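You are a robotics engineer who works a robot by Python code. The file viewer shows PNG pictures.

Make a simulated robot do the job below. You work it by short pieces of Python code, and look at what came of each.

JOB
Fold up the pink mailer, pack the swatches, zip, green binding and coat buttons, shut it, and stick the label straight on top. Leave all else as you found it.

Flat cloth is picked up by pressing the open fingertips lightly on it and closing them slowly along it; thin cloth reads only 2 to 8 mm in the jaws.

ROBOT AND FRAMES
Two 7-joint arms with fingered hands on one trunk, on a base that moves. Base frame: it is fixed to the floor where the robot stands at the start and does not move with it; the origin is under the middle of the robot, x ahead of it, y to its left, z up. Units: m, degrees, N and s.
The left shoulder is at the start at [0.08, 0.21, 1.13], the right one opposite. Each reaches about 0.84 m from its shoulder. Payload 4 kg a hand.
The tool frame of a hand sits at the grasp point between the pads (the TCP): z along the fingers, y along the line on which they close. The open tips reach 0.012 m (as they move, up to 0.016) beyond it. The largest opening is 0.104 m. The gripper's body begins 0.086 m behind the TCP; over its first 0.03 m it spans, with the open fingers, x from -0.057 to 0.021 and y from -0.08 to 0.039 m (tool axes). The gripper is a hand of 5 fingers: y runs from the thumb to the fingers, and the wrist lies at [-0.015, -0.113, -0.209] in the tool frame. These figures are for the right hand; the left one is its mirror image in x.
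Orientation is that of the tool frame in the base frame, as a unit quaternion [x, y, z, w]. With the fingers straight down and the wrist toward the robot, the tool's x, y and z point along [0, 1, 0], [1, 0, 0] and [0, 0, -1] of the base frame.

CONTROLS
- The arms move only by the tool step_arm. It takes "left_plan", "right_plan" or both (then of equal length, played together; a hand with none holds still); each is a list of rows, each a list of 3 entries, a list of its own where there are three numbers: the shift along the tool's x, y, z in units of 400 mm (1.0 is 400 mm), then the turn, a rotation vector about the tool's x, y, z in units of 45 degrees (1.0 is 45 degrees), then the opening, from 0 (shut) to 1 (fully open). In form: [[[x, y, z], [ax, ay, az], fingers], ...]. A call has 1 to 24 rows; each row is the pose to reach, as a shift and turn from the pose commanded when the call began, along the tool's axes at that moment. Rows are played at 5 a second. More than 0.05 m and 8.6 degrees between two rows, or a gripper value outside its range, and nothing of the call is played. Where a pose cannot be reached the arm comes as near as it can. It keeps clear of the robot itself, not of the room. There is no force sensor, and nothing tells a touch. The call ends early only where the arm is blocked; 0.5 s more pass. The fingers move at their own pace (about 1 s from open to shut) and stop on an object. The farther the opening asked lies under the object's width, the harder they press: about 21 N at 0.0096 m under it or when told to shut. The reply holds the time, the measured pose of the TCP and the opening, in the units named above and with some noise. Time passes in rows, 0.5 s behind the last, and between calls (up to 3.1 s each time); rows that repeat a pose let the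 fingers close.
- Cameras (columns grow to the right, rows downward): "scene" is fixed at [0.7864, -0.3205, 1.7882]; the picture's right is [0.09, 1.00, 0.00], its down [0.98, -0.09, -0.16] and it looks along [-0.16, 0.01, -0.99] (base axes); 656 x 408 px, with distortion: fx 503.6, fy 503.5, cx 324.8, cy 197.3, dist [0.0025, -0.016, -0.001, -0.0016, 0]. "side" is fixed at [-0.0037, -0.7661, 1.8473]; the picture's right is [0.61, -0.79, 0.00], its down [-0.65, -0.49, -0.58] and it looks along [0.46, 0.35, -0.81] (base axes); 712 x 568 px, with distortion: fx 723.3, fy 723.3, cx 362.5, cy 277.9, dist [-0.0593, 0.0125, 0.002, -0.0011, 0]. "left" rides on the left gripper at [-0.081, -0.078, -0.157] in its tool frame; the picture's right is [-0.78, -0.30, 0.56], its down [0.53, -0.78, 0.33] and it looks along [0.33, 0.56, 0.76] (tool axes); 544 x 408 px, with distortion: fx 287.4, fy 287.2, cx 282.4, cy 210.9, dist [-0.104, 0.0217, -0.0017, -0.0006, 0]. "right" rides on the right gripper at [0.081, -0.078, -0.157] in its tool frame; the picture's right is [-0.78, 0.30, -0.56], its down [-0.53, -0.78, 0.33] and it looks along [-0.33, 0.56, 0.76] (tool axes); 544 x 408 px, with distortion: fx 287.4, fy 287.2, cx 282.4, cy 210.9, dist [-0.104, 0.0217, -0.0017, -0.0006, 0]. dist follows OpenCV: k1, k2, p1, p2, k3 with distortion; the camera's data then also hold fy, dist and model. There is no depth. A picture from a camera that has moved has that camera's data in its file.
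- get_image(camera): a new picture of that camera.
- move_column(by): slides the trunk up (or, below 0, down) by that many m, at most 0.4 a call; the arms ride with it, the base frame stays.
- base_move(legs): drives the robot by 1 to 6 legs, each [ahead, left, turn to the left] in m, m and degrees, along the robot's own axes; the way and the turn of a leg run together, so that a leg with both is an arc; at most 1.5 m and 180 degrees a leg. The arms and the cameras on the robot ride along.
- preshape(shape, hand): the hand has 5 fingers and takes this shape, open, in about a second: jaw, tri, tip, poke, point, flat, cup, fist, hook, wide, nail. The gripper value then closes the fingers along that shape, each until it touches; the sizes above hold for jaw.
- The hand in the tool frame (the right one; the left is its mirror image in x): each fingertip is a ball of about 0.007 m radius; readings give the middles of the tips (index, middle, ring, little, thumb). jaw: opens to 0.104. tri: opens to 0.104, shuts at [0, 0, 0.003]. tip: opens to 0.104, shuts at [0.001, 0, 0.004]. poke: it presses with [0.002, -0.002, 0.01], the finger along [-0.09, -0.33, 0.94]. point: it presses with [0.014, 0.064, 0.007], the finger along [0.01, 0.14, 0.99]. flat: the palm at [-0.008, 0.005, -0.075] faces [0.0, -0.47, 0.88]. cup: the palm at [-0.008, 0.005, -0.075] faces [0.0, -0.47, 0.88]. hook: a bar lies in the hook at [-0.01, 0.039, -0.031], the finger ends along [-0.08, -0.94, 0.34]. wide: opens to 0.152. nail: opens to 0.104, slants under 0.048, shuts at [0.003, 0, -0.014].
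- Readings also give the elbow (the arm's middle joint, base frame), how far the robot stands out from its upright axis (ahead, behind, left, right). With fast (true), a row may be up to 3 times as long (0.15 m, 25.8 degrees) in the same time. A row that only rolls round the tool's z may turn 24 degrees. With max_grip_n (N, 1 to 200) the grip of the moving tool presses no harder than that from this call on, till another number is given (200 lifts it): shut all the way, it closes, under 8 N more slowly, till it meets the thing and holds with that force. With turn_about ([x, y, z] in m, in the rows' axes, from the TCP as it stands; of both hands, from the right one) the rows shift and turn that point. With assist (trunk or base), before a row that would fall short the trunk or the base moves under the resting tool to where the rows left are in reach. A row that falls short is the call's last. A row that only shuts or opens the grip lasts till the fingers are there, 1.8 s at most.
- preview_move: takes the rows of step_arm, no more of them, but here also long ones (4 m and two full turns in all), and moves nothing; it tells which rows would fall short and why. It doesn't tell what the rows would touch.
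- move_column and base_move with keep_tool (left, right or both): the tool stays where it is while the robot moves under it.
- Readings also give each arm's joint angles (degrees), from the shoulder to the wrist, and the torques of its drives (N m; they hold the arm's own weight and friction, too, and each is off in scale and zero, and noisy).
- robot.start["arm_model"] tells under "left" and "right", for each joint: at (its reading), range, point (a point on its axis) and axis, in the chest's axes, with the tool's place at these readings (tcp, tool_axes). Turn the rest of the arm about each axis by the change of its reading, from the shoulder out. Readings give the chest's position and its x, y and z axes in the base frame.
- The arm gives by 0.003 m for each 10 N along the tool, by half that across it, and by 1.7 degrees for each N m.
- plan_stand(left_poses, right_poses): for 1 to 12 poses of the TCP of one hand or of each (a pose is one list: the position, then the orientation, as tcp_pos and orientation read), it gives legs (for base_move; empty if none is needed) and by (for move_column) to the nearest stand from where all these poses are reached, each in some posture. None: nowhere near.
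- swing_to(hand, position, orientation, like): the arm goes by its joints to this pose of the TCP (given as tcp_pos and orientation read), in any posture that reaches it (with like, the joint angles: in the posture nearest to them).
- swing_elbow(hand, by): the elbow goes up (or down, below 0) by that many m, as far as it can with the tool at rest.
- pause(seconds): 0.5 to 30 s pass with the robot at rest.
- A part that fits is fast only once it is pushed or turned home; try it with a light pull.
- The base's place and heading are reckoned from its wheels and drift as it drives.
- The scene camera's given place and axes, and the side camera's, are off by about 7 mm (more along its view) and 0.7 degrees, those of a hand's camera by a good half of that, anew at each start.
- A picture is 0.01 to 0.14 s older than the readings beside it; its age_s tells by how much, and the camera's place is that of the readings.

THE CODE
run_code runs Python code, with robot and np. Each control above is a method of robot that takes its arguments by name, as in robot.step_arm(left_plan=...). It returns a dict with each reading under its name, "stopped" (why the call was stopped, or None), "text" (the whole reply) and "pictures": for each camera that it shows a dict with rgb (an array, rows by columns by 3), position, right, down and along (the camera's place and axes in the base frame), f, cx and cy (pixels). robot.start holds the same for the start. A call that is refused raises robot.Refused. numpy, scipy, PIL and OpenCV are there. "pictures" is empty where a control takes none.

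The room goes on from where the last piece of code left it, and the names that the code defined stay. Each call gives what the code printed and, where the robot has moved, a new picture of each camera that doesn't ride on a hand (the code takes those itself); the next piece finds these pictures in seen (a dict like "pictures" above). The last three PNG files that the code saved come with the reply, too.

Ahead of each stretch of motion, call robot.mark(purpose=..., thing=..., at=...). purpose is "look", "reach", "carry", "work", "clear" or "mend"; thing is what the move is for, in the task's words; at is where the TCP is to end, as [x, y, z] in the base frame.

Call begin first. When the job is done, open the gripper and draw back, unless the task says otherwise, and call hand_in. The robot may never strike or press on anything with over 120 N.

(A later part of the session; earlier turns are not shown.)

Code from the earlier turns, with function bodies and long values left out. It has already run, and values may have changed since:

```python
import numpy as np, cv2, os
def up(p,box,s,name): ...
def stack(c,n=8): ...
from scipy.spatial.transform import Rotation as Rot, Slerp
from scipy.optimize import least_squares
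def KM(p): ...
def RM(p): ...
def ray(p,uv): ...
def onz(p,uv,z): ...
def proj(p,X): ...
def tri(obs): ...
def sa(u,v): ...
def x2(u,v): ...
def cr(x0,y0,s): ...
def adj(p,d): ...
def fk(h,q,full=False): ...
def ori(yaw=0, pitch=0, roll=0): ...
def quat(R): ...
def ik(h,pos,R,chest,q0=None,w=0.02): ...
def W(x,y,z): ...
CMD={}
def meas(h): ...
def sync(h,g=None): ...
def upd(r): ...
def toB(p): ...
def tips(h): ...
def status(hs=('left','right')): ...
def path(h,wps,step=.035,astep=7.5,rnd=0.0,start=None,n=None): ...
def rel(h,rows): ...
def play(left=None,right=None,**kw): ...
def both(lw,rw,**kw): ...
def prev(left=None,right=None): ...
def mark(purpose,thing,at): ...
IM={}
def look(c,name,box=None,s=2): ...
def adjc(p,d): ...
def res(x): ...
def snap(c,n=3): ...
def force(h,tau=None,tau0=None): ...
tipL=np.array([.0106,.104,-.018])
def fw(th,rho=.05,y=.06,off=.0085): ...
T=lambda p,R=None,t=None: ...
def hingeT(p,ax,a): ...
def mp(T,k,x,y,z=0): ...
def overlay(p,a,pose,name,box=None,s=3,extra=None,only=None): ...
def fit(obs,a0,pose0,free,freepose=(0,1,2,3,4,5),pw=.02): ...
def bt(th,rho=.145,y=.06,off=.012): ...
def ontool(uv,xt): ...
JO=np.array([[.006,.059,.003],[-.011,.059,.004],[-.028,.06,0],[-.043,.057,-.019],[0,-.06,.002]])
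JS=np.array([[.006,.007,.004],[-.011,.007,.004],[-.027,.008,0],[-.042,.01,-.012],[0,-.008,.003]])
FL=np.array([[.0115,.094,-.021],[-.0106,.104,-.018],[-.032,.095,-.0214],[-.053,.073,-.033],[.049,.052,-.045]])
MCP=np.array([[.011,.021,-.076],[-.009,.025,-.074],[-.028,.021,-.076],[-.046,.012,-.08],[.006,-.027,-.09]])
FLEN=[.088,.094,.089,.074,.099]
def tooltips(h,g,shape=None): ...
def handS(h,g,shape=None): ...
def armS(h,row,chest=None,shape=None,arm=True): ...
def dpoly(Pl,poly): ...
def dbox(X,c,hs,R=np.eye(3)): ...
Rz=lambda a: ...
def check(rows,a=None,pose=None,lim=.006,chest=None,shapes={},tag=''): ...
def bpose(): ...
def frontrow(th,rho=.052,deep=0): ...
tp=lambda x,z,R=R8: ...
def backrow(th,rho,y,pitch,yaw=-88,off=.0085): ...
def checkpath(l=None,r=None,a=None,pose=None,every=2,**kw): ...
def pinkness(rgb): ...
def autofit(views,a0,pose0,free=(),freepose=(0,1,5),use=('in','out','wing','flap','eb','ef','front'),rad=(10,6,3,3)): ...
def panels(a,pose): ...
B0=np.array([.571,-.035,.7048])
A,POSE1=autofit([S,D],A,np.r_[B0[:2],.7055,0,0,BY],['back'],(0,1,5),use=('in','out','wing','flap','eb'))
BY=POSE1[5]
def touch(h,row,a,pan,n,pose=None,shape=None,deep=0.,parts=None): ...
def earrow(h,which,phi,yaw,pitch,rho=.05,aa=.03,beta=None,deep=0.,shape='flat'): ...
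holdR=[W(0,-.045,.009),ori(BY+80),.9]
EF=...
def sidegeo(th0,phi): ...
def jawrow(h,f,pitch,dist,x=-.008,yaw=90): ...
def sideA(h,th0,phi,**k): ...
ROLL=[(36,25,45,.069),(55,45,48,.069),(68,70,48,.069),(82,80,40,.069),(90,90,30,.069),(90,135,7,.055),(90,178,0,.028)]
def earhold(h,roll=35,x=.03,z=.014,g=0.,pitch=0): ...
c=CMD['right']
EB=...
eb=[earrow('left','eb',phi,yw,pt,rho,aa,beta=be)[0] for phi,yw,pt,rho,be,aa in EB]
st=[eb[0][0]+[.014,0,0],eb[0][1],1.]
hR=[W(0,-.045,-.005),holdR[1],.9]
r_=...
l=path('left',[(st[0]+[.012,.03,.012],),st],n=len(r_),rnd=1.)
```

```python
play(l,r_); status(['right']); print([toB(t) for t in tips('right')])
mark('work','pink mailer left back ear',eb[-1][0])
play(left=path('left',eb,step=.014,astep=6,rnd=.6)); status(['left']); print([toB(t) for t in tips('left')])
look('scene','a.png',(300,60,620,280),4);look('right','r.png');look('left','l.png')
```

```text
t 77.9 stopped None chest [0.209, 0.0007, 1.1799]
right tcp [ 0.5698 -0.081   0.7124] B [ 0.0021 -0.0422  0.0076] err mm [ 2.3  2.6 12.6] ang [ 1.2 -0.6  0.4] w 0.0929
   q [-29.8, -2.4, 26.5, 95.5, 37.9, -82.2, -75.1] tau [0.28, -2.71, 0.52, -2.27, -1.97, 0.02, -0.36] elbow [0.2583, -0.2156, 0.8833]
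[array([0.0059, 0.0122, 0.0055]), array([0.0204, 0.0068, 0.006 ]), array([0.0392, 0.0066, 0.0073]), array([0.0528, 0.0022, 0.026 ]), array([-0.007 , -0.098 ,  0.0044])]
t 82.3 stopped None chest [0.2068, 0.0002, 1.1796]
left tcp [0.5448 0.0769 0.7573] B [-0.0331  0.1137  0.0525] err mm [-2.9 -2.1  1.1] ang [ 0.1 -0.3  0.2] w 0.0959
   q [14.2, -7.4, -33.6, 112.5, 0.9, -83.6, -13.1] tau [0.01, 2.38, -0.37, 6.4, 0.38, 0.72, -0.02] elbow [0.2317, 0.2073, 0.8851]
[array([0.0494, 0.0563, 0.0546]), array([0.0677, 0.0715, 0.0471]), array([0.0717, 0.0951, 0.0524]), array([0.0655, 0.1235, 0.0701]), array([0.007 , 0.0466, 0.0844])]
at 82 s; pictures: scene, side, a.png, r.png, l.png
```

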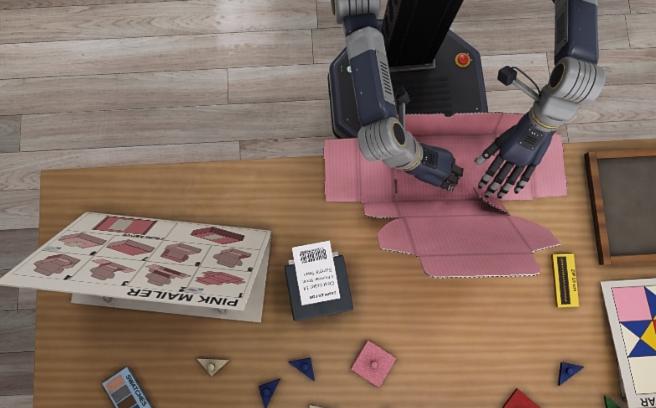

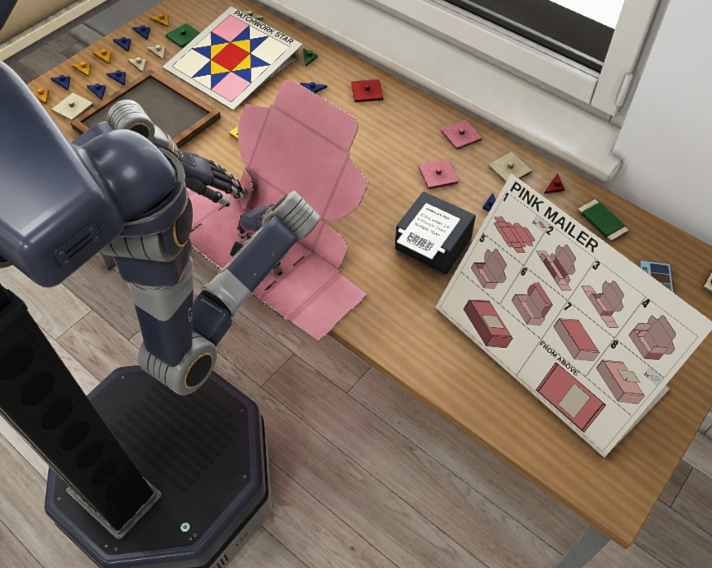

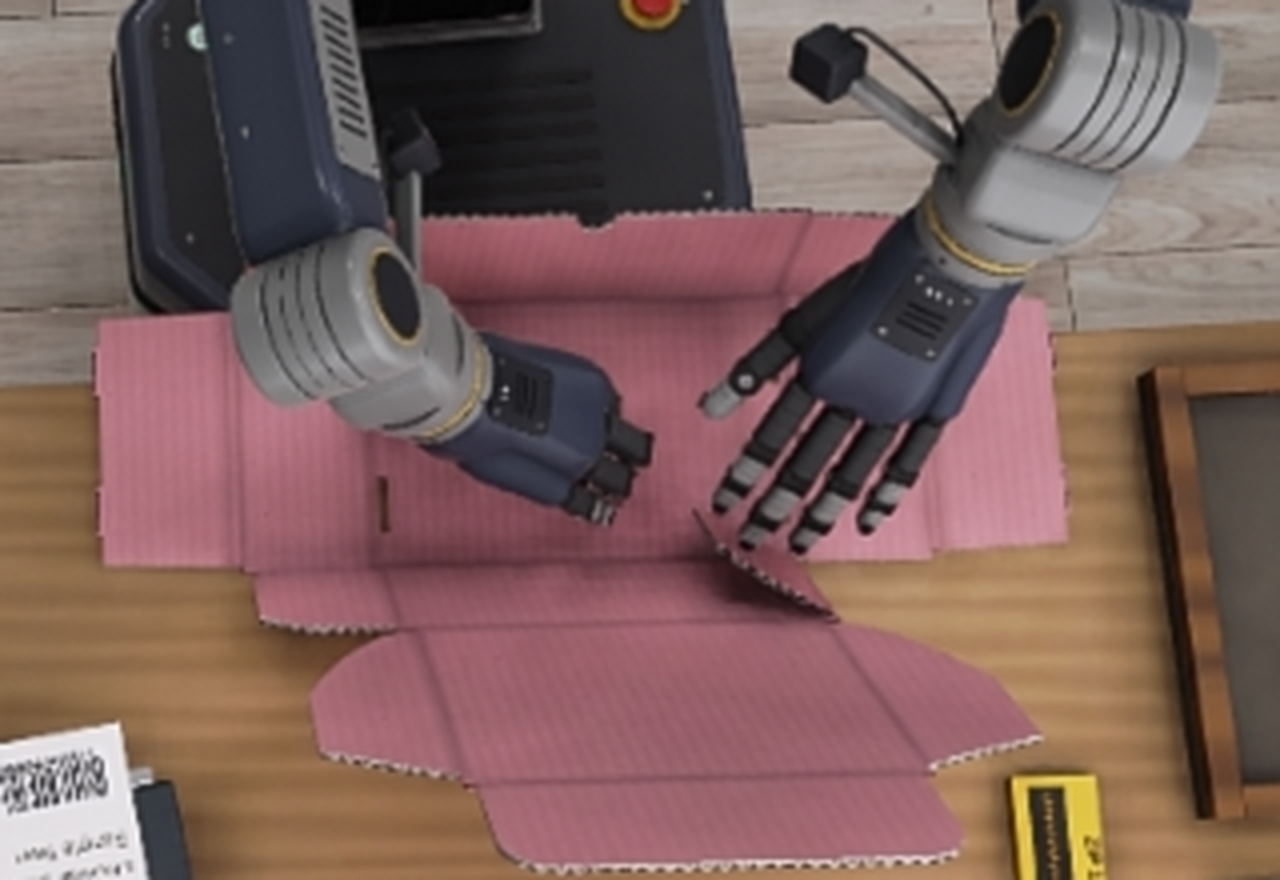

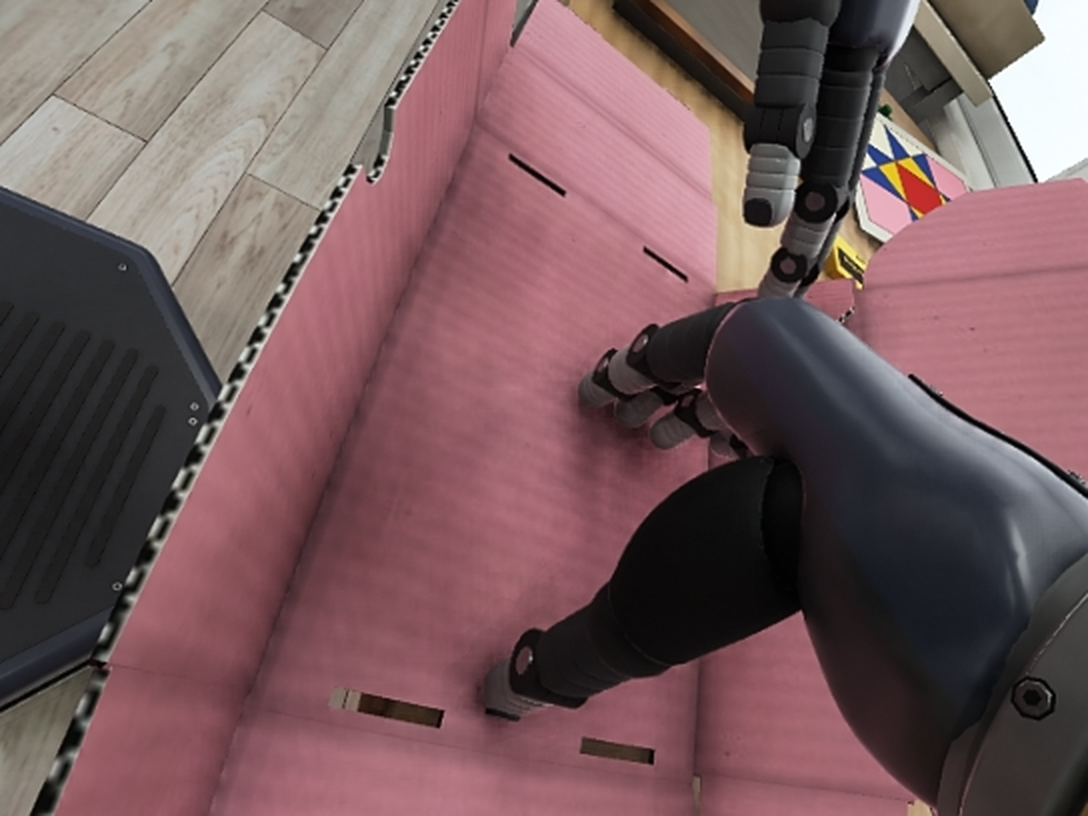

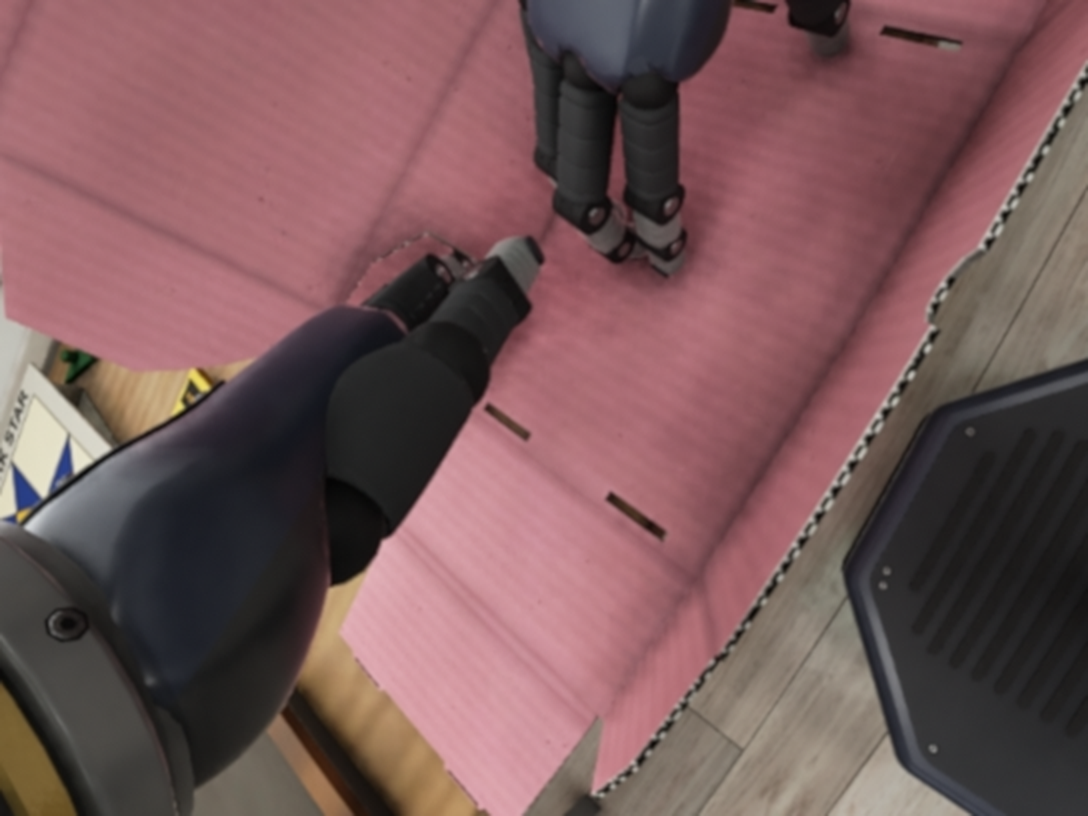

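```python
S=IM['scene'];sc2=cr(300,60,4)
a2,_=fit([(S,sc2(1043,738),('wingL',.261,.166)),(S,sc2(318,750),('wingR',.261,-.166)),(S,sc2(695,510),('ebL',.078,.1823,-.0014)),(S,sc2(718,546),('ebL',.127,.1823,-.0014)),(IM['left'],x2(427,235),('ebL',.127,.1823,-.0028))],dict(A,ebL=140,back=52),POSE1,['back','ebL'],freepose=())
EF=[(0,-50,5,.04,69,.038),(25,-55,5,.042,72,.034),(50,-62,3,.044,73,.03),(75,-70,0,.044,71,.028),(100,-78,0,.042,67,.028),(125,-85,0,.04,62,.028),(158,-88,0,.036,56,.028)]
ef=[earrow('left','ef',phi,yw,pt,rho,aa,beta=be)[0] for phi,yw,pt,rho,be,aa in EF]
tpos=lambda x,y,z,yw,pt:[W(x,y,z)-ori(BY+yw,pt)@tipL,ori(BY+yw,pt),1.]
back_=[tpos(.045,.10,.05,-35,-10),tpos(.035,.14,.05,-45,-5),tpos(.0,.195,.05,-52,0),tpos(-.08,.225,.04,-52,3),tpos(-.125,.19,.03,-50,5),[ef[0][0]+[-.008,0,0],ef[0][1],1.]]
l=path('left',back_,step=.028,rnd=.7); print(len(l)); checkpath(l,None,dict(A,ebL=66),bpose(),every=1,lim=.003)
```

```text
{'back': np.float64(54.8), 'ebL': np.float64(152.5)} [ 0.5704 -0.0387  0.7055  0.      0.     -3.7372] res [0.9 1.1 0.6 1.1 3.1]
13
0 l/ebL:little-5,littleTip-5 | r/table:middleTip-13,indexTip-12,thumbTip-11,ringTip-9 | r/base:ringTip-5,thumbTip-3,index-3,middle-2 | hands indexTip-middle 58
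1 l/ebL:ring-4,ringTip-4 | r/table:middleTip-13,indexTip-12,thumbTip-11,ringTip-9 | r/base:ringTip-5,thumbTip-3,index-3,middle-2 | hands indexTip-middle 76
2 l/ebL:middle+1,middleTip+2 | r/table:middleTip-13,indexTip-12,thumbTip-11,ringTip-9 | r/base:ringTip-5,thumbTip-3,index-3,middle-2 | hands indexTip-middle 96
3 l/ebL:middleTip-1 | r/table:middleTip-13,indexTip-12,thumbTip-11,ringTip-9 | r/base:ringTip-5,thumbTip-3,index-3,middle-2 | hands indexTip-middle 118
4 r/table:middleTip-13,indexTip-12,thumbTip-11,ringTip-9 | r/base:ringTip-5,thumbTip-3,index-3,middle-2 | hands indexTip-middle 143
5 r/table:middleTip-13,indexTip-12,thumbTip-11,ringTip-9 | r/base:ringTip-5,thumbTip-3,index-3,middle-2 | hands indexTip-middle 166
6 r/table:middleTip-13,indexTip-12,thumbTip-11,ringTip-9 | r/base:ringTip-5,thumbTip-3,index-3,middle-2 | hands middleTip-middle 183
7 r/table:middleTip-13,indexTip-12,thumbTip-11,ringTip-9 | r/base:ringTip-5,thumbTip-3,index-3,middle-2 | hands middleTip-middle 199
8 r/table:middleTip-13,indexTip-12,thumbTip-11,ringTip-9 | r/base:ringTip-5,thumbTip-3,index-3,middle-2 | hands middleTip-index 213
9 r/table:middleTip-13,indexTip-12,thumbTip-11,ringTip-9 | r/base:ringTip-5,thumbTip-3,index-3,middle-2 | hands middleTip-index 215
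10 r/table:middleTip-13,indexTip-12,thumbTip-11,ringTip-9 | r/base:ringTip-5,thumbTip-3,index-3,middle-2 | hands middleTip-index 210
11 r/table:middleTip-13,indexTip-12,thumbTip-11,ringTip-9 | r/base:ringTip-5,thumbTip-3,index-3,middle-2 | hands middleTip-index 197
12 r/table:middleTip-13,indexTip-12,thumbTip-11,ringTip-9 | r/base:ringTip-5,thumbTip-3,index-3,middle-2 | hands middleTip-index 174
at 82 s; pictures: none, as the robot has not moved
```

```python
l=path('left',[eb[5],eb[4],tpos(.04,.15,.046,-54,0)]+back_[2:],step=.026,rnd=.7)
mark('reach','pink mailer left front ear',l[-1][0])
play(left=l)
mark('work','pink mailer left front ear',ef[-1][0])
play(left=path('left',ef,step=.014,astep=6,rnd=.6)); status(['left']); print([toB(t) for t in tips('left')])
look('scene','a.png',(300,60,620,280),4);look('right','r.png');look('left','l.png')
```

```text
t 90.1 stopped None chest [0.2081, 0.0001, 1.1796]
left tcp [0.5048 0.1565 0.7283] B [-0.0782  0.1905  0.0235] err mm [-0.5 -1.2 -0.7] ang [-0.2 -0.3  0.1] w 0.0959
   q [-6.9, -7.2, 19.3, 103.0, 39.5, -103.0, -97.2] tau [-0.17, 3.14, -0.19, 5.28, 1.08, -0.51, 0.0] elbow [0.2332, 0.2113, 0.8869]
[array([-0.0859,  0.0971,  0.0466]), array([-0.0643,  0.0849,  0.045 ]), array([-0.0423,  0.0934,  0.0481]), array([-0.0209,  0.1166,  0.0607]), array([-0.1168,  0.1321,  0.0706])]
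at 90 s; pictures: scene, side, a.png, r.png, l.png
```

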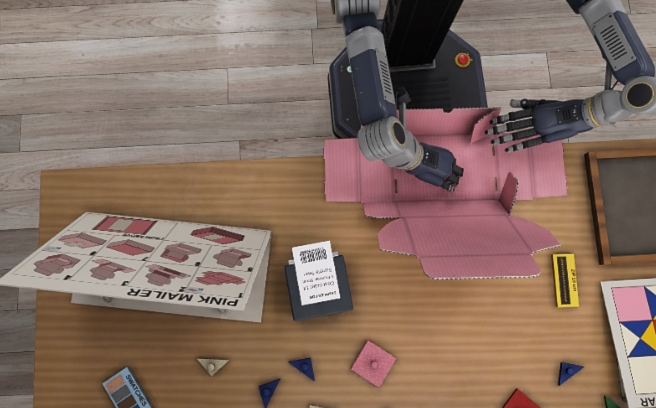

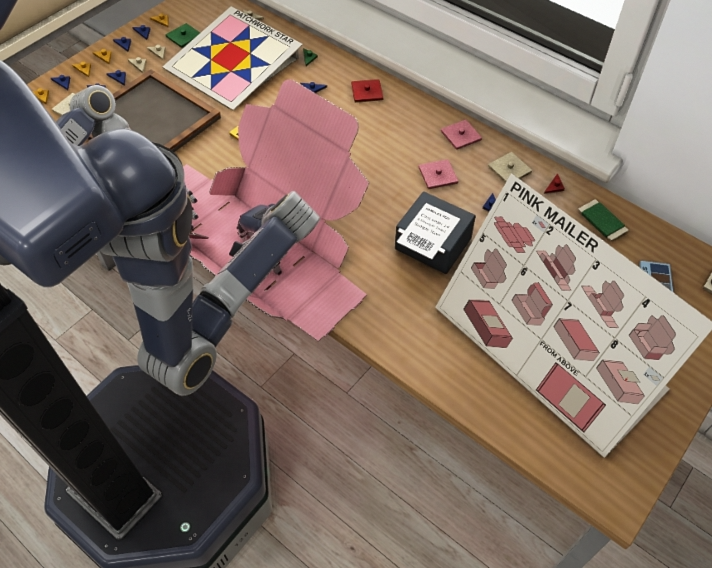

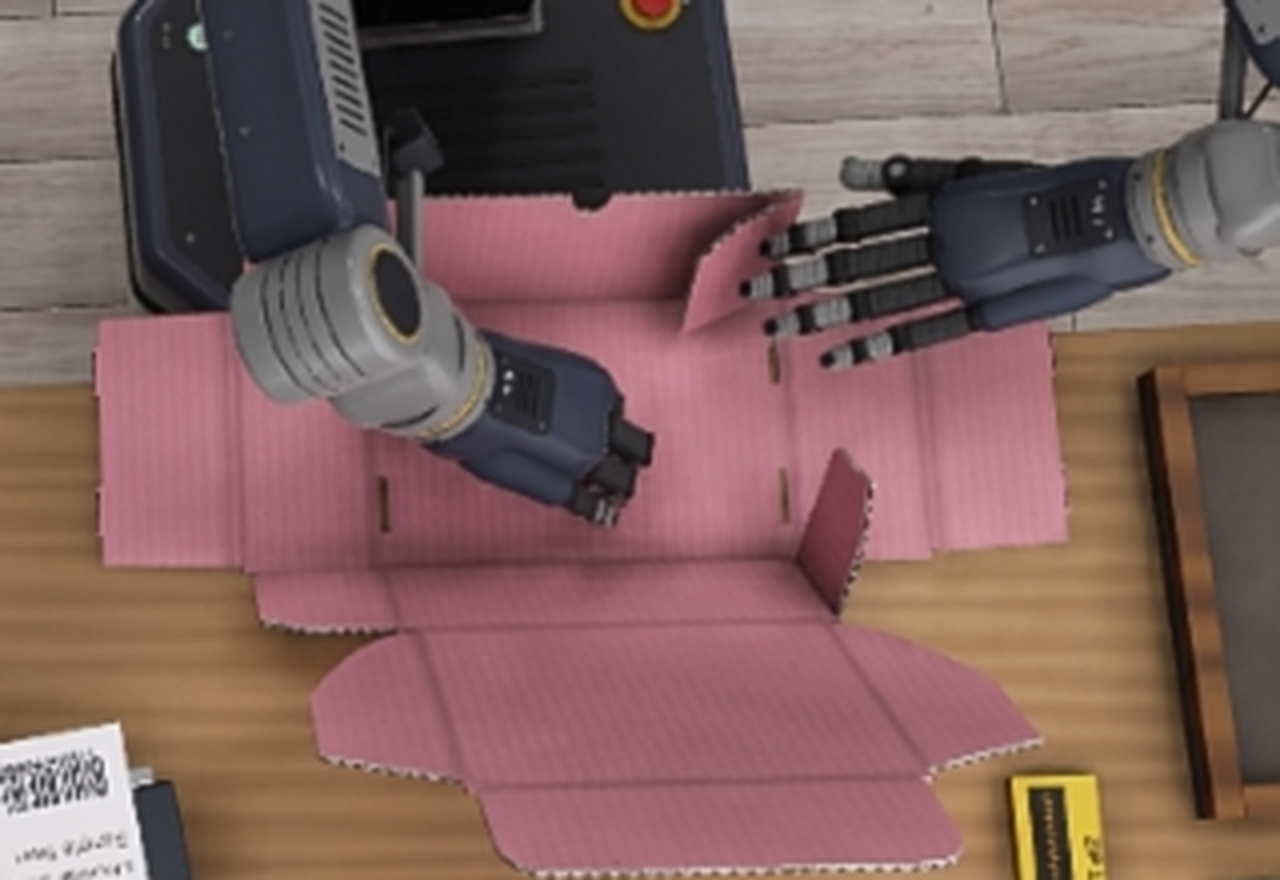

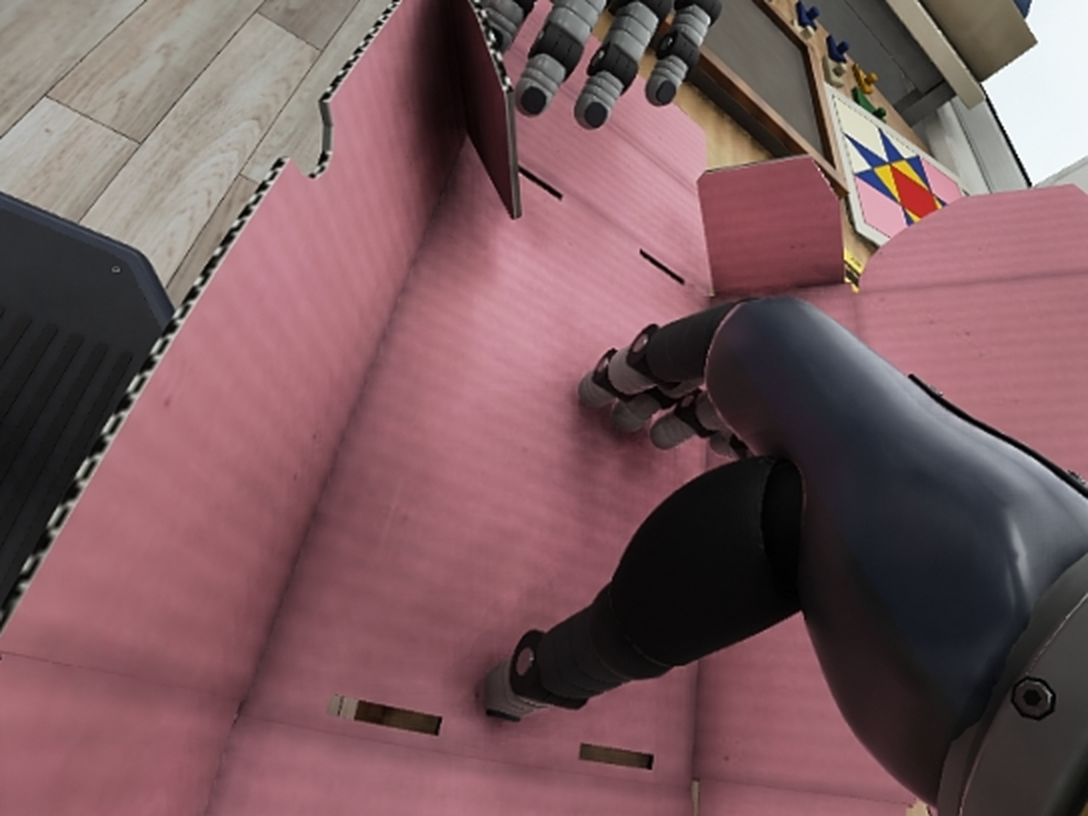

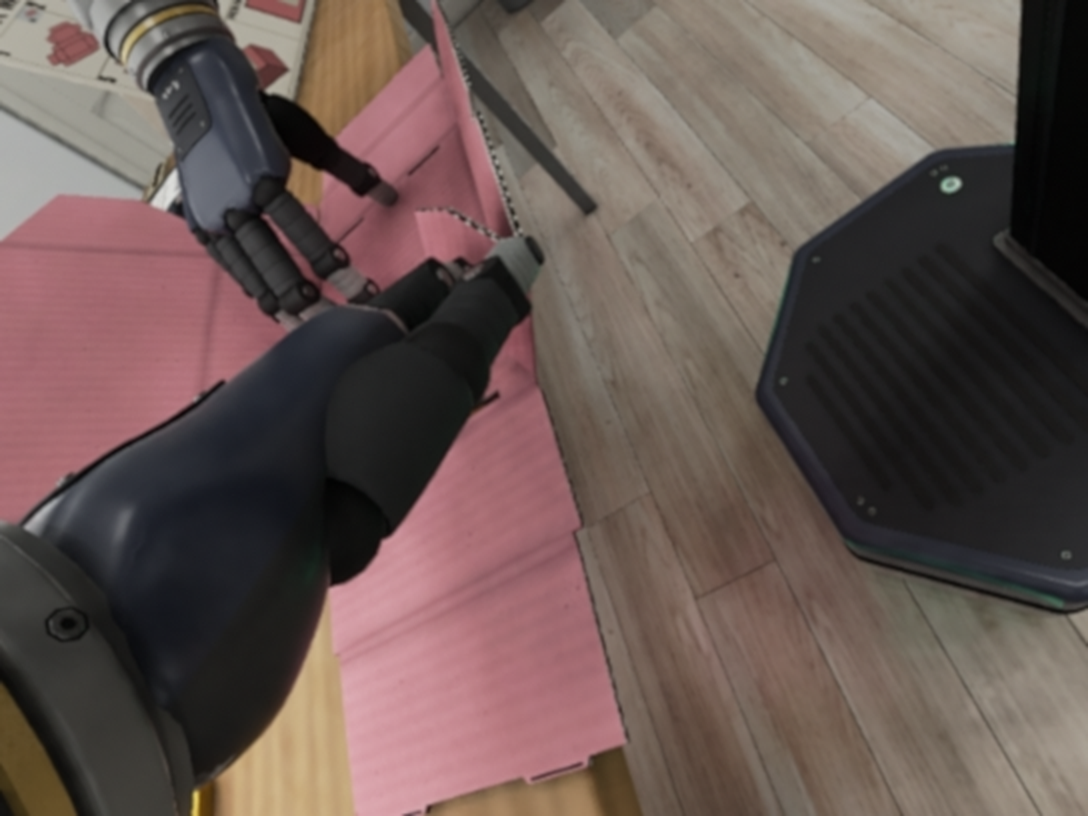

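```python
S=IM['scene'];Rr=IM['right']
a2,_=fit([(S,sc2(1043,741),('wingL',.261,.166)),(S,sc2(318,755),('wingR',.261,-.166)),(S,sc2(840,447),('ebL',.078,.1823,-.0014)),(S,sc2(873,484),('ebL',.127,.1823,-.0014)),(S,sc2(683,332),('efL',-.078,.1823,-.0014)),(S,sc2(697,261),('efL',-.127,.1823,-.0014)),(S,sc2(803,190),('front',-.145,.1133,-.0014)),
(Rr,x2(516,217),('efL',-.078,.1823,-.0014)),(Rr,x2(510,88),('efL',-.127,.1823,-.0014)),(Rr,x2(808,156),('ebL',.127,.1823,-.0014)),(Rr,x2(325,98),('front',-.145,.012,-.0014)),(Rr,x2(285,158),('front',-.145,-.012,-.0014))],dict(A,ebL=70,efL=140,back=55),POSE1,['back','ebL','front','efL'],freepose=())
```

```text
{'back': np.float64(54.8), 'ebL': np.float64(79.8), 'front': np.float64(56.6), 'efL': np.float64(151.4)} [ 0.5704 -0.0387  0.7055  0.      0.     -3.7372] res [1.1 0.4 0.1 0.4 0.5 0.6 0.4 2.8 2.5 0.7 0.9 1.3]
at 90 s; pictures: none, as the robot has not moved
```

```python
A.update(back=55,front=60,ebL=79,efL=80)
holdL=[W(0,.043,.009),ori(BY-80),.9]
EBr=[(0,-62,0,.044,55,.055),(25,-62,0,.042,57,.042),(50,-62,0,.042,59,.032),(75,-58,0,.044,59,.028),(100,-50,-5,.046,57,.028),(125,-38,-10,.048,54,.028),(150,-28,-14,.05,52,.028)]
ebr=[]
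for phi,yw,pt,rho,be,aa in EBr:
    row,a=earrow('right','eb',phi,yw,pt,rho,aa,beta=be); ebr.append(row); check({'right':row},a,bpose(),tag=f'{phi} {toB(row[0]+row[1]@(tipL*[-1,1,1])).round(3)}',lim=.012,shapes={'right':'flat'})
sr=[ebr[0][0]+[.008,0,0],ebr[0][1],1.]
check({'right':sr,'left':holdL},A,bpose(),lim=.012,shapes={'right':'flat','left':'jaw'}); print(toB(sr[0]))
hovL=[W(-.005,.11,.115),ori(BY-80),1.]; hovR=[sr[0]+[-.01,-.01,.105],sr[1],1.]
l=path('left',[ef[5],ef[4],tpos(-.035,.125,.06,-78,0),tpos(-.02,.125,.11,-80,0),hovL],step=.022,rnd=.8)
c=CMD['right']
r_=path('right',[(c[0]+[0,0,.035],),(W(0,-.06,.10),None,1.),(W(.02,-.17,.125),ori(BY+72)),hovR],n=len(l),rnd=.8)
print(len(l));checkpath(l,r_,A,bpose(),lim=.004)
```

```text
0 [ 0.149 -0.157  0.016] r/dispenser:little-2 | r/ebR:index-5
25 [ 0.112 -0.167  0.026] r/ebR:index-0,indexTip+7
50 [ 0.079 -0.159  0.036] r/ebR:indexTip-0,index+1
75 [ 0.058 -0.143  0.043] r/ebR:indexTip-0,index+7,middleTip+9
100 [ 0.051 -0.118  0.049] r/ebR:indexTip-0,middleTip+3,index+10,middle+12
125 [ 0.056 -0.094  0.049] r/ebR:middleTip-0,indexTip+2,middle+11
150 [ 0.067 -0.075  0.043] r/ebR:middleTip-0,indexTip+8,ringTip+12
 r/dispenser:little-6,palm+7,ring+12 | r/ebR:index+2 | l/table:middleTip+1,indexTip+2,thumbTip+3,ringTip+5 | l/base:middleTip-2,indexTip-1,thumbTip-0,ringTip+2 | hands thumbTip-middle 157
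[ 0.0983 -0.2436 -0.0016]
11
0 l/efL:ring-7,index-5,middle-5,indexTip-2 | hands middleTip-index 99
2 l/efL:middleTip-5,indexTip-3,middle+1 | hands middleTip-indexTip 117
4 left IK [  12.    2.    8.  108.   39. -114.  -88.] 0.1 0.1 | hands middleTip-indexTip 156
6 left IK [  -7.    4.   20.  109.   39. -112.  -81.] 0.0 0.0 | right IK [  -7.   10.   30.  108.   35. -114.  -77.] 0.0 0.0 | hands middleTip-indexTip 180
8 right IK [   4.   16.   27.  100.   32. -114.  -81.] 0.0 0.0 | hands middleTip-indexTip 196
10 right IK [   7.   24.   33.   89.   26. -112.  -86.] 0.0 0.0 | hands indexTip-forearm 208
at 90 s; pictures: none, as the robot has not moved
```

```python
names=['ori','W','toB','upd','sync','meas','tips','status','path','both','play','prev','mark','snap','look','panels','overlay','autofit','bpose','check','checkpath','earrow','tpos','sidegeo','jawrow','earhold','force','handS','armS','tooltips','fit','touch']
look('scene','a',None,2) if False else None
from PIL import Image
for c in ['scene','side','left']:
    p=snap(c)
    Image.fromarray(p['rgb']).resize((p['rgb'].shape[1]*2,p['rgb'].shape[0]*2),Image.LANCZOS).save(c+'_now.png')
status(['left','right'])
```

```text
t 90.1 stopped None chest [0.2081, 0.0001, 1.1796]
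left tcp [0.5048 0.1565 0.7283] B [-0.0782  0.1905  0.0235] err mm [-0.5 -1.2 -0.7] ang [-0.2 -0.3  0.1] w 0.0959
   q [-6.9, -7.2, 19.3, 103.0, 39.5, -103.0, -97.2] tau [-0.17, 3.14, -0.19, 5.28, 1.08, -0.51, 0.0] elbow [0.2332, 0.2113, 0.8869]
right tcp [ 0.5693 -0.0826  0.7131] B [ 0.0017 -0.0439  0.0083] err mm [ 1.8  1.  13.3] ang [ 1.5 -1.1  0.3] w 0.0945
   q [-29.7, -2.7, 26.5, 95.9, 38.3, -81.9, -75.2] tau [-0.17, -3.22, -0.38, -3.14, -1.99, -0.36, -0.28] elbow [0.2571, -0.2177, 0.8798]
at 90 s; pictures: scene_now.png, side_now.png, left_now.png
```

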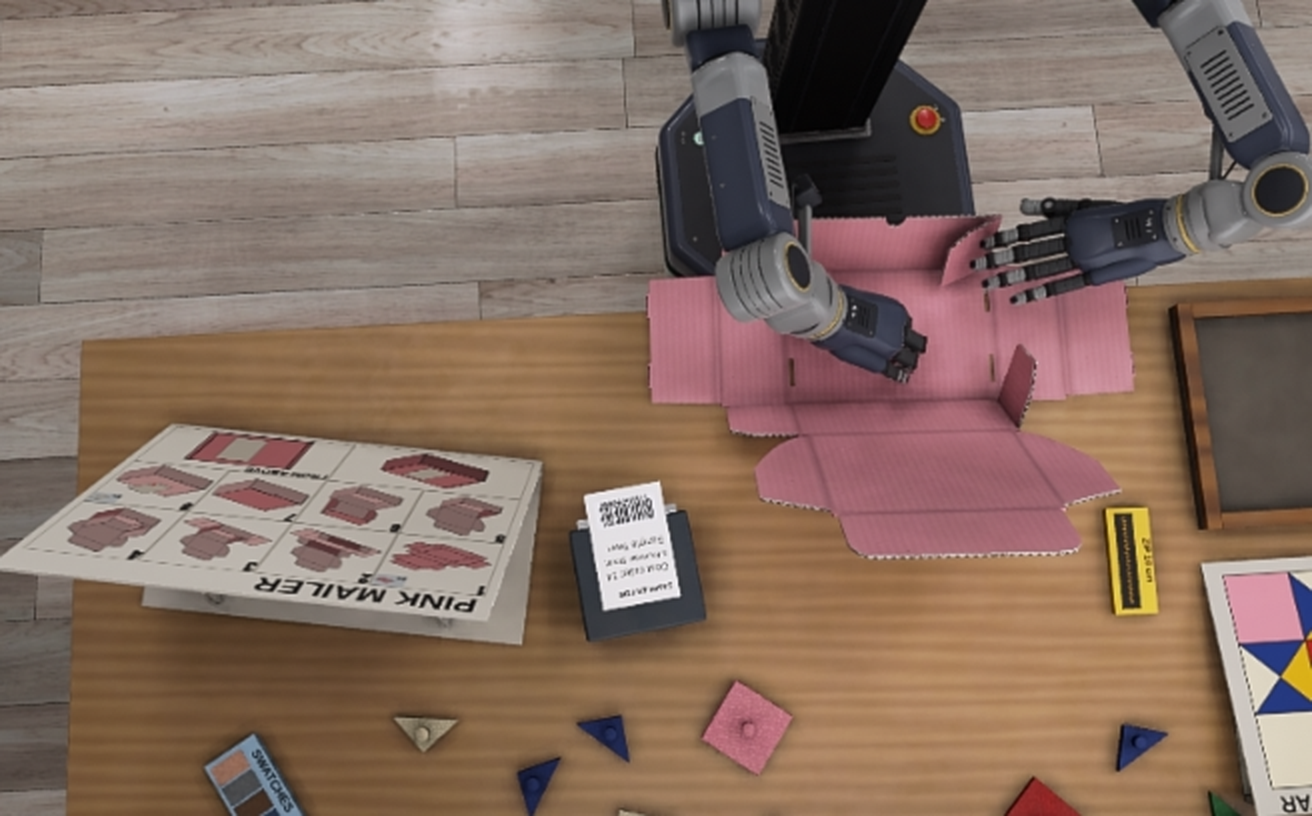

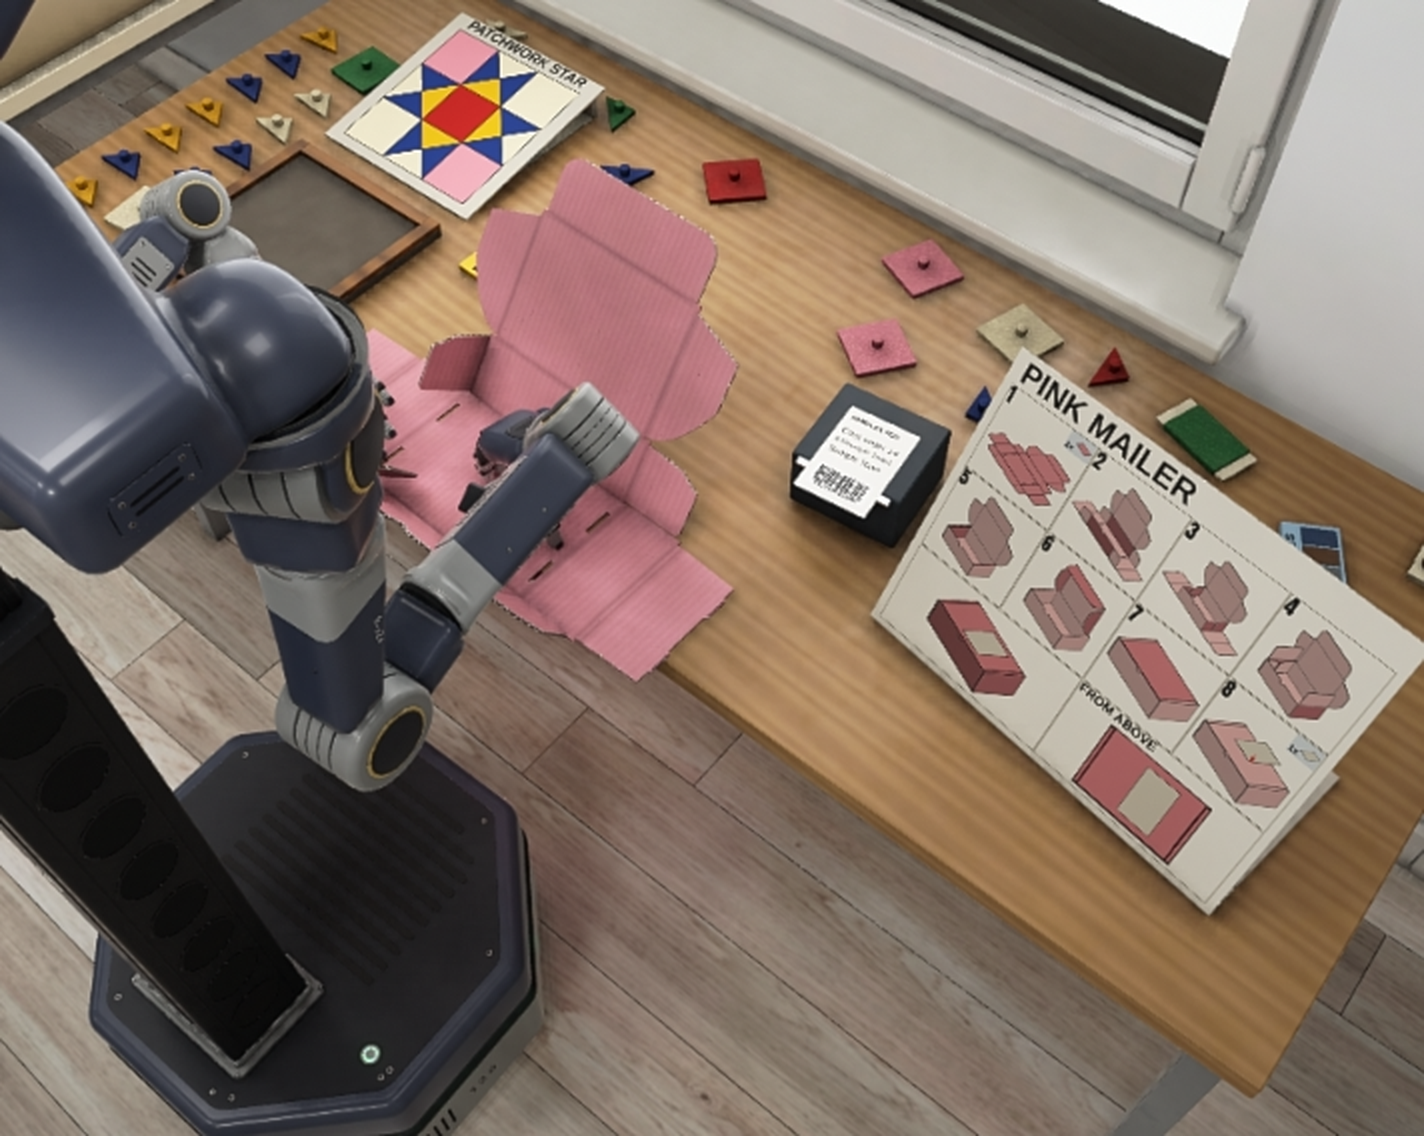

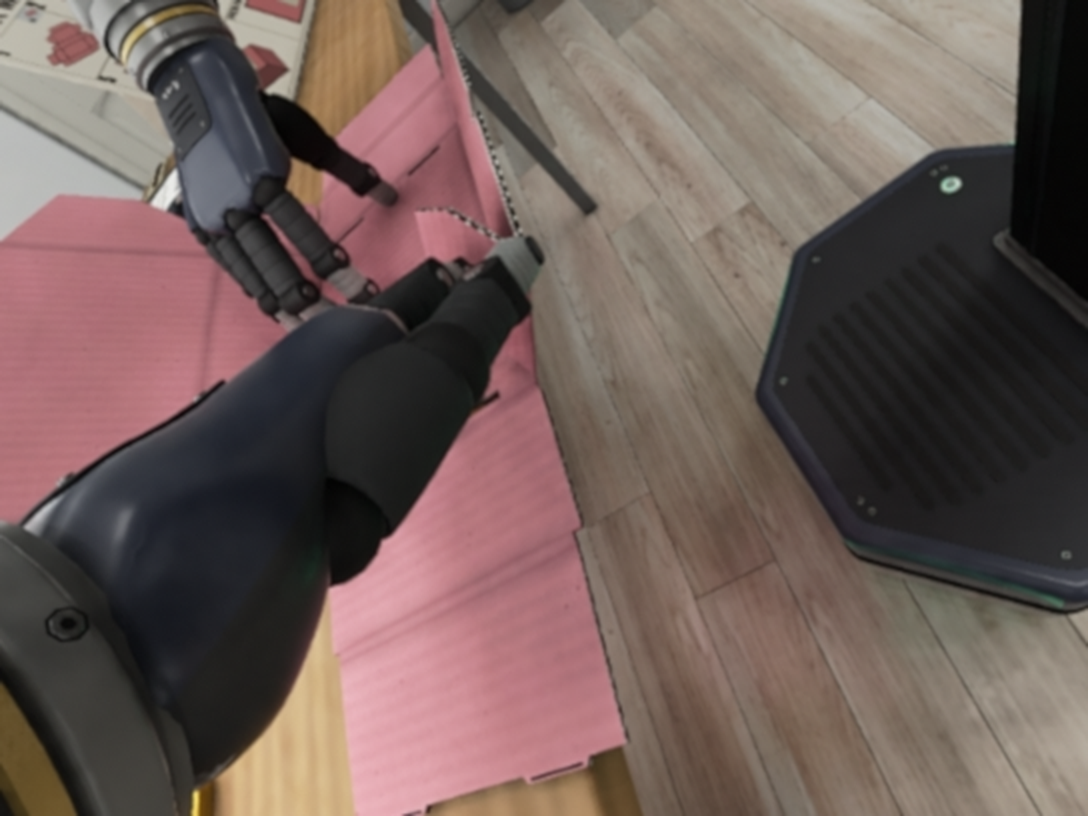

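```python
def ypr(R):
    # yaw,pitch,roll such that ori(...)=R
    best=None
    for y0 in (-90,0,90):
        s=least_squares(lambda x:Rot.from_matrix(ori(*x)@R.T).as_rotvec(),[y0,0,0])
        if best is None or (s.cost<1e-10 and np.abs(s.x[1:]).sum()<np.abs(best[1:]).sum()): best=s.x
    return (best-[BY,0,0]).round(0)
def show(rows,h,shape='flat'):
    for r in rows:
        t=tooltips(h,r[2],shape)
        print(toB(r[0]).round(3),ypr(r[1]),round(r[2],2),'midtip',toB(r[0]+r[1]@t[1]).round(3))
for n in ['eb','ebr','ef','EF','EB','sr','hovL','hovR','holdL']:
    v=globals().get(n); print(n,type(v),len(v) if v is not None else None)
print(globals().get('EB')); print(globals().get('EF'))
print('ebr');show(ebr,'right')
print('ef');show(ef,'left')
print(FL,JO,JS,MCP,FLEN)
```

```text
eb <class 'list'> 7
ebr <class 'list'> 7
ef <class 'list'> 7
EF <class 'list'> 7
EB <class 'list'> 7
sr <class 'list'> 3
hovL <class 'list'> 3
hovR <class 'list'> 3
holdL <class 'list'> 3
[(0, -75, 5, 0.042, 61, 0.05), (25, -75, 5, 0.042, 63, 0.04), (50, -70, 2, 0.042, 65, 0.03), (75, -62, 0, 0.044, 63, 0.028), (100, -50, -5, 0.046, 59, 0.028), (125, -38, -10, 0.048, 54, 0.028), (148, -28, -14, 0.05, 50, 0.028)]
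[(0, -50, 5, 0.04, 69, 0.038), (25, -55, 5, 0.042, 72, 0.034), (50, -62, 3, 0.044, 73, 0.03), (75, -70, 0, 0.044, 71, 0.028), (100, -78, 0, 0.042, 67, 0.028), (125, -85, 0, 0.04, 62, 0.028), (158, -88, 0, 0.036, 56, 0.028)]
ebr
[ 0.09  -0.244 -0.002] [62.  0.  0.] 1.0 midtip [ 0.149 -0.157  0.016]
[ 0.054 -0.254  0.008] [62.  0.  0.] 1.0 midtip [ 0.112 -0.167  0.026]
[ 0.02  -0.246  0.018] [62.  0.  0.] 1.0 midtip [ 0.079 -0.159  0.036]
[-0.006 -0.225  0.025] [58.  0.  0.] 1.0 midtip [ 0.058 -0.143  0.043]
[-0.024 -0.191  0.04 ] [50. -5. -0.] 1.0 midtip [ 0.051 -0.118  0.049]
[-0.033 -0.15   0.049] [ 38. -10.  -0.] 1.0 midtip [ 0.056 -0.094  0.049]
[-0.031 -0.115  0.05 ] [ 28. -14.   0.] 1.0 midtip [ 0.067 -0.075  0.043]
ef
[-0.182  0.225  0.001] [-50.   5.  -0.] 1.0 midtip [-0.108  0.153  0.028]
[-0.148  0.234  0.007] [-55.   5.  -0.] 1.0 midtip [-0.08   0.157  0.034]
[-0.116  0.235  0.013] [-62.   3.   0.] 1.0 midtip [-0.058  0.149  0.037]
[-0.093  0.228  0.022] [-70.   0.   0.] 1.0 midtip [-0.047  0.134  0.04 ]
[-0.079  0.215  0.025] [-78.   0.   0.] 1.0 midtip [-0.047  0.115  0.043]
[-0.073  0.205  0.026] [-85.   0.   0.] 1.0 midtip [-0.053  0.102  0.044]
[-0.078  0.192  0.024] [-88.   0.   0.] 1.0 midtip [-0.064  0.088  0.042]
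[[ 0.0115  0.094  -0.021 ]
 [-0.0106  0.104  -0.018 ]
 [-0.032   0.095  -0.0214]
 [-0.053   0.073  -0.033 ]
 [ 0.049   0.052  -0.045 ]] [[ 0.006  0.059  0.003]
 [-0.011  0.059  0.004]
 [-0.028  0.06   0.   ]
 [-0.043  0.057 -0.019]
 [ 0.    -0.06   0.002]] [[ 0.006  0.007  0.004]
 [-0.011  0.007  0.004]
 [-0.027  0.008  0.   ]
 [-0.042  0.01  -0.012]
 [ 0.    -0.008  0.003]] [[ 0.011  0.021 -0.076]
 [-0.009  0.025 -0.074]
 [-0.028  0.021 -0.076]
 [-0.046  0.012 -0.08 ]
 [ 0.006 -0.027 -0.09 ]] [0.088, 0.094, 0.089, 0.074, 0.099]
at 90 s; pictures: none, as the robot has not moved
```

```python
print('sr',toB(sr[0]),ypr(sr[1]));print('hovL',toB(hovL[0]),ypr(hovL[1]),hovL[2]);print('hovR',toB(hovR[0]),ypr(hovR[1]),hovR[2])
holdL=[W(0,.043,-.005),ori(BY-80),.9]
SH={'left':'jaw','right':'flat'}
EBR=[(0,-46,3,.056,56,.036),(25,-52,3,.050,59,.034),(50,-58,2,.045,62,.03),(75,-58,0,.044,62,.028),(100,-50,-5,.046,58,.028),(125,-38,-10,.048,54,.028),(150,-28,-14,.05,50,.028)]
ebr=[];abr=[]
for phi,yw,pt,rho,beta,aa in EBR:
    row,a=earrow('right','eb',phi,yw,pt,rho,aa,beta);ebr.append(row);abr.append(a)
    check({'left':holdL,'right':row},a,bpose(),lim=.012,shapes=SH,tag=phi)
show(ebr,'right')
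show(eb,'left')
```

```text
sr [ 0.0983 -0.2436 -0.0016] [62.  0.  0.]
hovL [-0.005  0.11   0.115] [-80.   0.   0.] 1.0
hovR [ 0.089  -0.2543  0.1034] [62.  0.  0.] 1.0
0 l/table:middleTip-13,indexTip-12,thumbTip-11,ringTip-9 | l/base:ringTip-5,thumbTip-3,index-3,middle-2 | l/outL:thumb+12 | r/table:middleTip-2,indexTip+0,ringTip+1,middle+5 | r/dispenser:littleTip+11 | r/ebR:index-6,middle+10 | hands middle-thumbTip 142
25 l/table:middleTip-13,indexTip-12,thumbTip-11,ringTip-9 | l/base:ringTip-5,thumbTip-3,index-3,middle-2 | l/outL:thumb+12 | r/ebR:index-0,indexTip+5 | hands middle-indexTip 151
50 l/table:middleTip-13,indexTip-12,thumbTip-11,ringTip-9 | l/base:ringTip-5,thumbTip-3,index-3,middle-2 | l/outL:thumb+12 | r/ebR:indexTip-0,index+1 | hands middle-indexTip 135
75 l/table:middleTip-13,indexTip-12,thumbTip-11,ringTip-9 | l/base:ringTip-5,thumbTip-3,index-3,middle-2 | l/outL:thumb+12 | r/ebR:indexTip-0,index+7,middleTip+9 | hands middle-indexTip 113
100 l/table:middleTip-13,indexTip-12,thumbTip-11,ringTip-9 | l/base:ringTip-5,thumbTip-3,index-3,middle-2 | l/outL:thumb+12 | r/ebR:indexTip-0,middleTip+3,index+10,middle+12 | hands middle-indexTip 86
125 l/table:middleTip-13,indexTip-12,thumbTip-11,ringTip-9 | l/base:ringTip-5,thumbTip-3,index-3,middle-2 | l/outL:thumb+12 | r/ebR:middleTip-0,indexTip+2,middle+11 | hands middle-indexTip 59
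150 l/table:middleTip-13,indexTip-12,thumbTip-11,ringTip-9 | l/base:ringTip-5,thumbTip-3,index-3,middle-2 | l/outL:thumb+12 | r/ebR:middleTip-0,indexTip+7 | hands middle-thumbTip 37
[ 0.058 -0.236 -0.022] [46.  3.  0.] 1.0 midtip [ 0.138 -0.169  0.002]
[ 0.032 -0.249 -0.001] [52.  3.  0.] 1.0 midtip [ 0.104 -0.174  0.023]
[ 0.011 -0.245  0.013] [58.  2.  0.] 1.0 midtip [ 0.075 -0.163  0.035]
[-0.008 -0.225  0.024] [58.  0.  0.] 1.0 midtip [ 0.056 -0.143  0.042]
[-0.025 -0.191  0.04 ] [50. -5. -0.] 1.0 midtip [ 0.051 -0.118  0.049]
[-0.033 -0.15   0.049] [ 38. -10.  -0.] 1.0 midtip [ 0.056 -0.094  0.049]
[-0.029 -0.115  0.051] [ 28. -14.   0.] 1.0 midtip [ 0.069 -0.075  0.043]
[ 0.102  0.251 -0.005] [-75.   5.   0.] 1.0 midtip [0.139 0.155 0.022]
[0.065 0.259 0.005] [-75.   5.   0.] 1.0 midtip [0.102 0.164 0.032]
[0.028 0.251 0.013] [-70.   2.   0.] 1.0 midtip [0.073 0.158 0.035]
[-0.003  0.228  0.024] [-62.   0.   0.] 1.0 midtip [0.055 0.141 0.042]
[-0.026  0.191  0.04 ] [-50.  -5.   0.] 1.0 midtip [0.05  0.118 0.048]
[-0.033  0.15   0.049] [-38. -10.   0.] 1.0 midtip [0.056 0.094 0.049]
[-0.03   0.116  0.051] [-28. -14.   0.] 1.0 midtip [0.068 0.076 0.044]
at 90 s; pictures: none, as the robot has not moved
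```

```python
ipos=lambda x,y,z,yw,pt:[W(x,y,z)-ori(BY+yw,pt)@FL[0],ori(BY+yw,pt),1.]
a0=dict(A)
sr=ipos(.122,-.178,.026,52,3)
check({'left':holdL,'right':sr},a0,bpose(),lim=.02,shapes=SH,tag='sr')
s0=ipos(.112,-.190,.030,52,3)
check({'left':holdL,'right':s0},a0,bpose(),lim=.02,shapes=SH,tag='s0')
hovR=ipos(.098,-.208,.105,52,3)
check({'left':holdL,'right':hovR},a0,bpose(),lim=.02,shapes=SH,tag='hovR')
for r in ebr[1:3]: print(toB(r[0]+r[1]@FL[0]))
hovL=[W(-.005,.095,.105),ori(BY-66),.9]
# release of the front-left ear: back along the stroke, then up
rl=[ef[5],ef[4],[ef[3][0]+W(.012,.012,.012)-B0,ef[3][1],1.],[W(-.055,.205,.105),ori(BY-66),1.],hovL]
l=path('left',rl,step=.04,rnd=.6)
print(len(l))
rr=[[W(0,-.045,.03),ori(BY+78),.9],[W(.005,-.10,.12),ori(BY+64),.9],hovR]
r_=path('right',rr,step=.04,rnd=.6);print(len(r_))
n0=4
r_=[CMD['right']]*n0+r_
a1=dict(A);a1['efL']=80
checkpath(l,r_,a1,bpose(),every=1,lim=.008)
```

```text
sr l/table:middleTip-13,indexTip-12,thumbTip-11,ringTip-9 | l/base:ringTip-5,thumbTip-3,index-3,middle-2 | l/outL:thumb+12,thumbTip+12 | r/table:middleTip+19 | r/dispenser:littleTip-7,little-2,ring+14 | r/ebR:index+4,indexTip+13 | hands middle-thumbTip 168
s0 l/table:middleTip-13,indexTip-12,thumbTip-11,ringTip-9 | l/base:ringTip-5,thumbTip-3,index-3,middle-2 | l/outL:thumb+12,thumbTip+12 | r/dispenser:littleTip+3,little+10,ring+14,ringTip+15 | r/ebR:indexTip+5,index+7 | hands middle-thumbTip 178
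hovR l/table:middleTip-13,indexTip-12,thumbTip-11,ringTip-9 | l/base:ringTip-5,thumbTip-3,index-3,middle-2 | l/outL:thumb+12,thumbTip+12 | hands middle-indexTip 208
[ 0.0805 -0.1686  0.0252]
[ 0.0506 -0.1594  0.0373]
8
9
0 l/efL:middle-6,indexTip-5,ringTip-5,ring-3 | r/table:middleTip-13,indexTip-12,thumbTip-11,ringTip-9 | r/base:ringTip-5,thumbTip-3,index-3,middle-2 | hands middleTip-index 104
1 l/efL:middleTip-2,indexTip+4,middle+7 | r/table:middleTip-13,indexTip-12,thumbTip-11,ringTip-9 | r/base:ringTip-5,thumbTip-3,index-3,middle-2 | hands middleTip-index 120
2 l/efL:middleTip+5,indexTip+7 | r/table:middleTip-13,indexTip-12,thumbTip-11,ringTip-9 | r/base:ringTip-5,thumbTip-3,index-3,middle-2 | hands middleTip-middle 126
3 r/table:middleTip-13,indexTip-12,thumbTip-11,ringTip-9 | r/base:ringTip-5,thumbTip-3,index-3,middle-2 | hands middleTip-middle 120
4 hands middleTip-middle 98
5 hands middleTip-middle 75
6 hands middleTip-middle 58
7 hands indexTip-index 50
8 hands middleTip-index 86
9 hands middleTip-index 122
10 hands middleTip-index 159
11 hands middleTip-indexTip 197
12 hands thumbTip-forearm 216
at 90 s; pictures: none, as the robot has not moved
```

```python
S=snap('scene');D=snap('side')
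up(S,(270,230,370,330),8,'a.png');up(D,(380,180,490,285),8,'b.png')
```

```text
at 90 s; pictures: a.png, b.png
```

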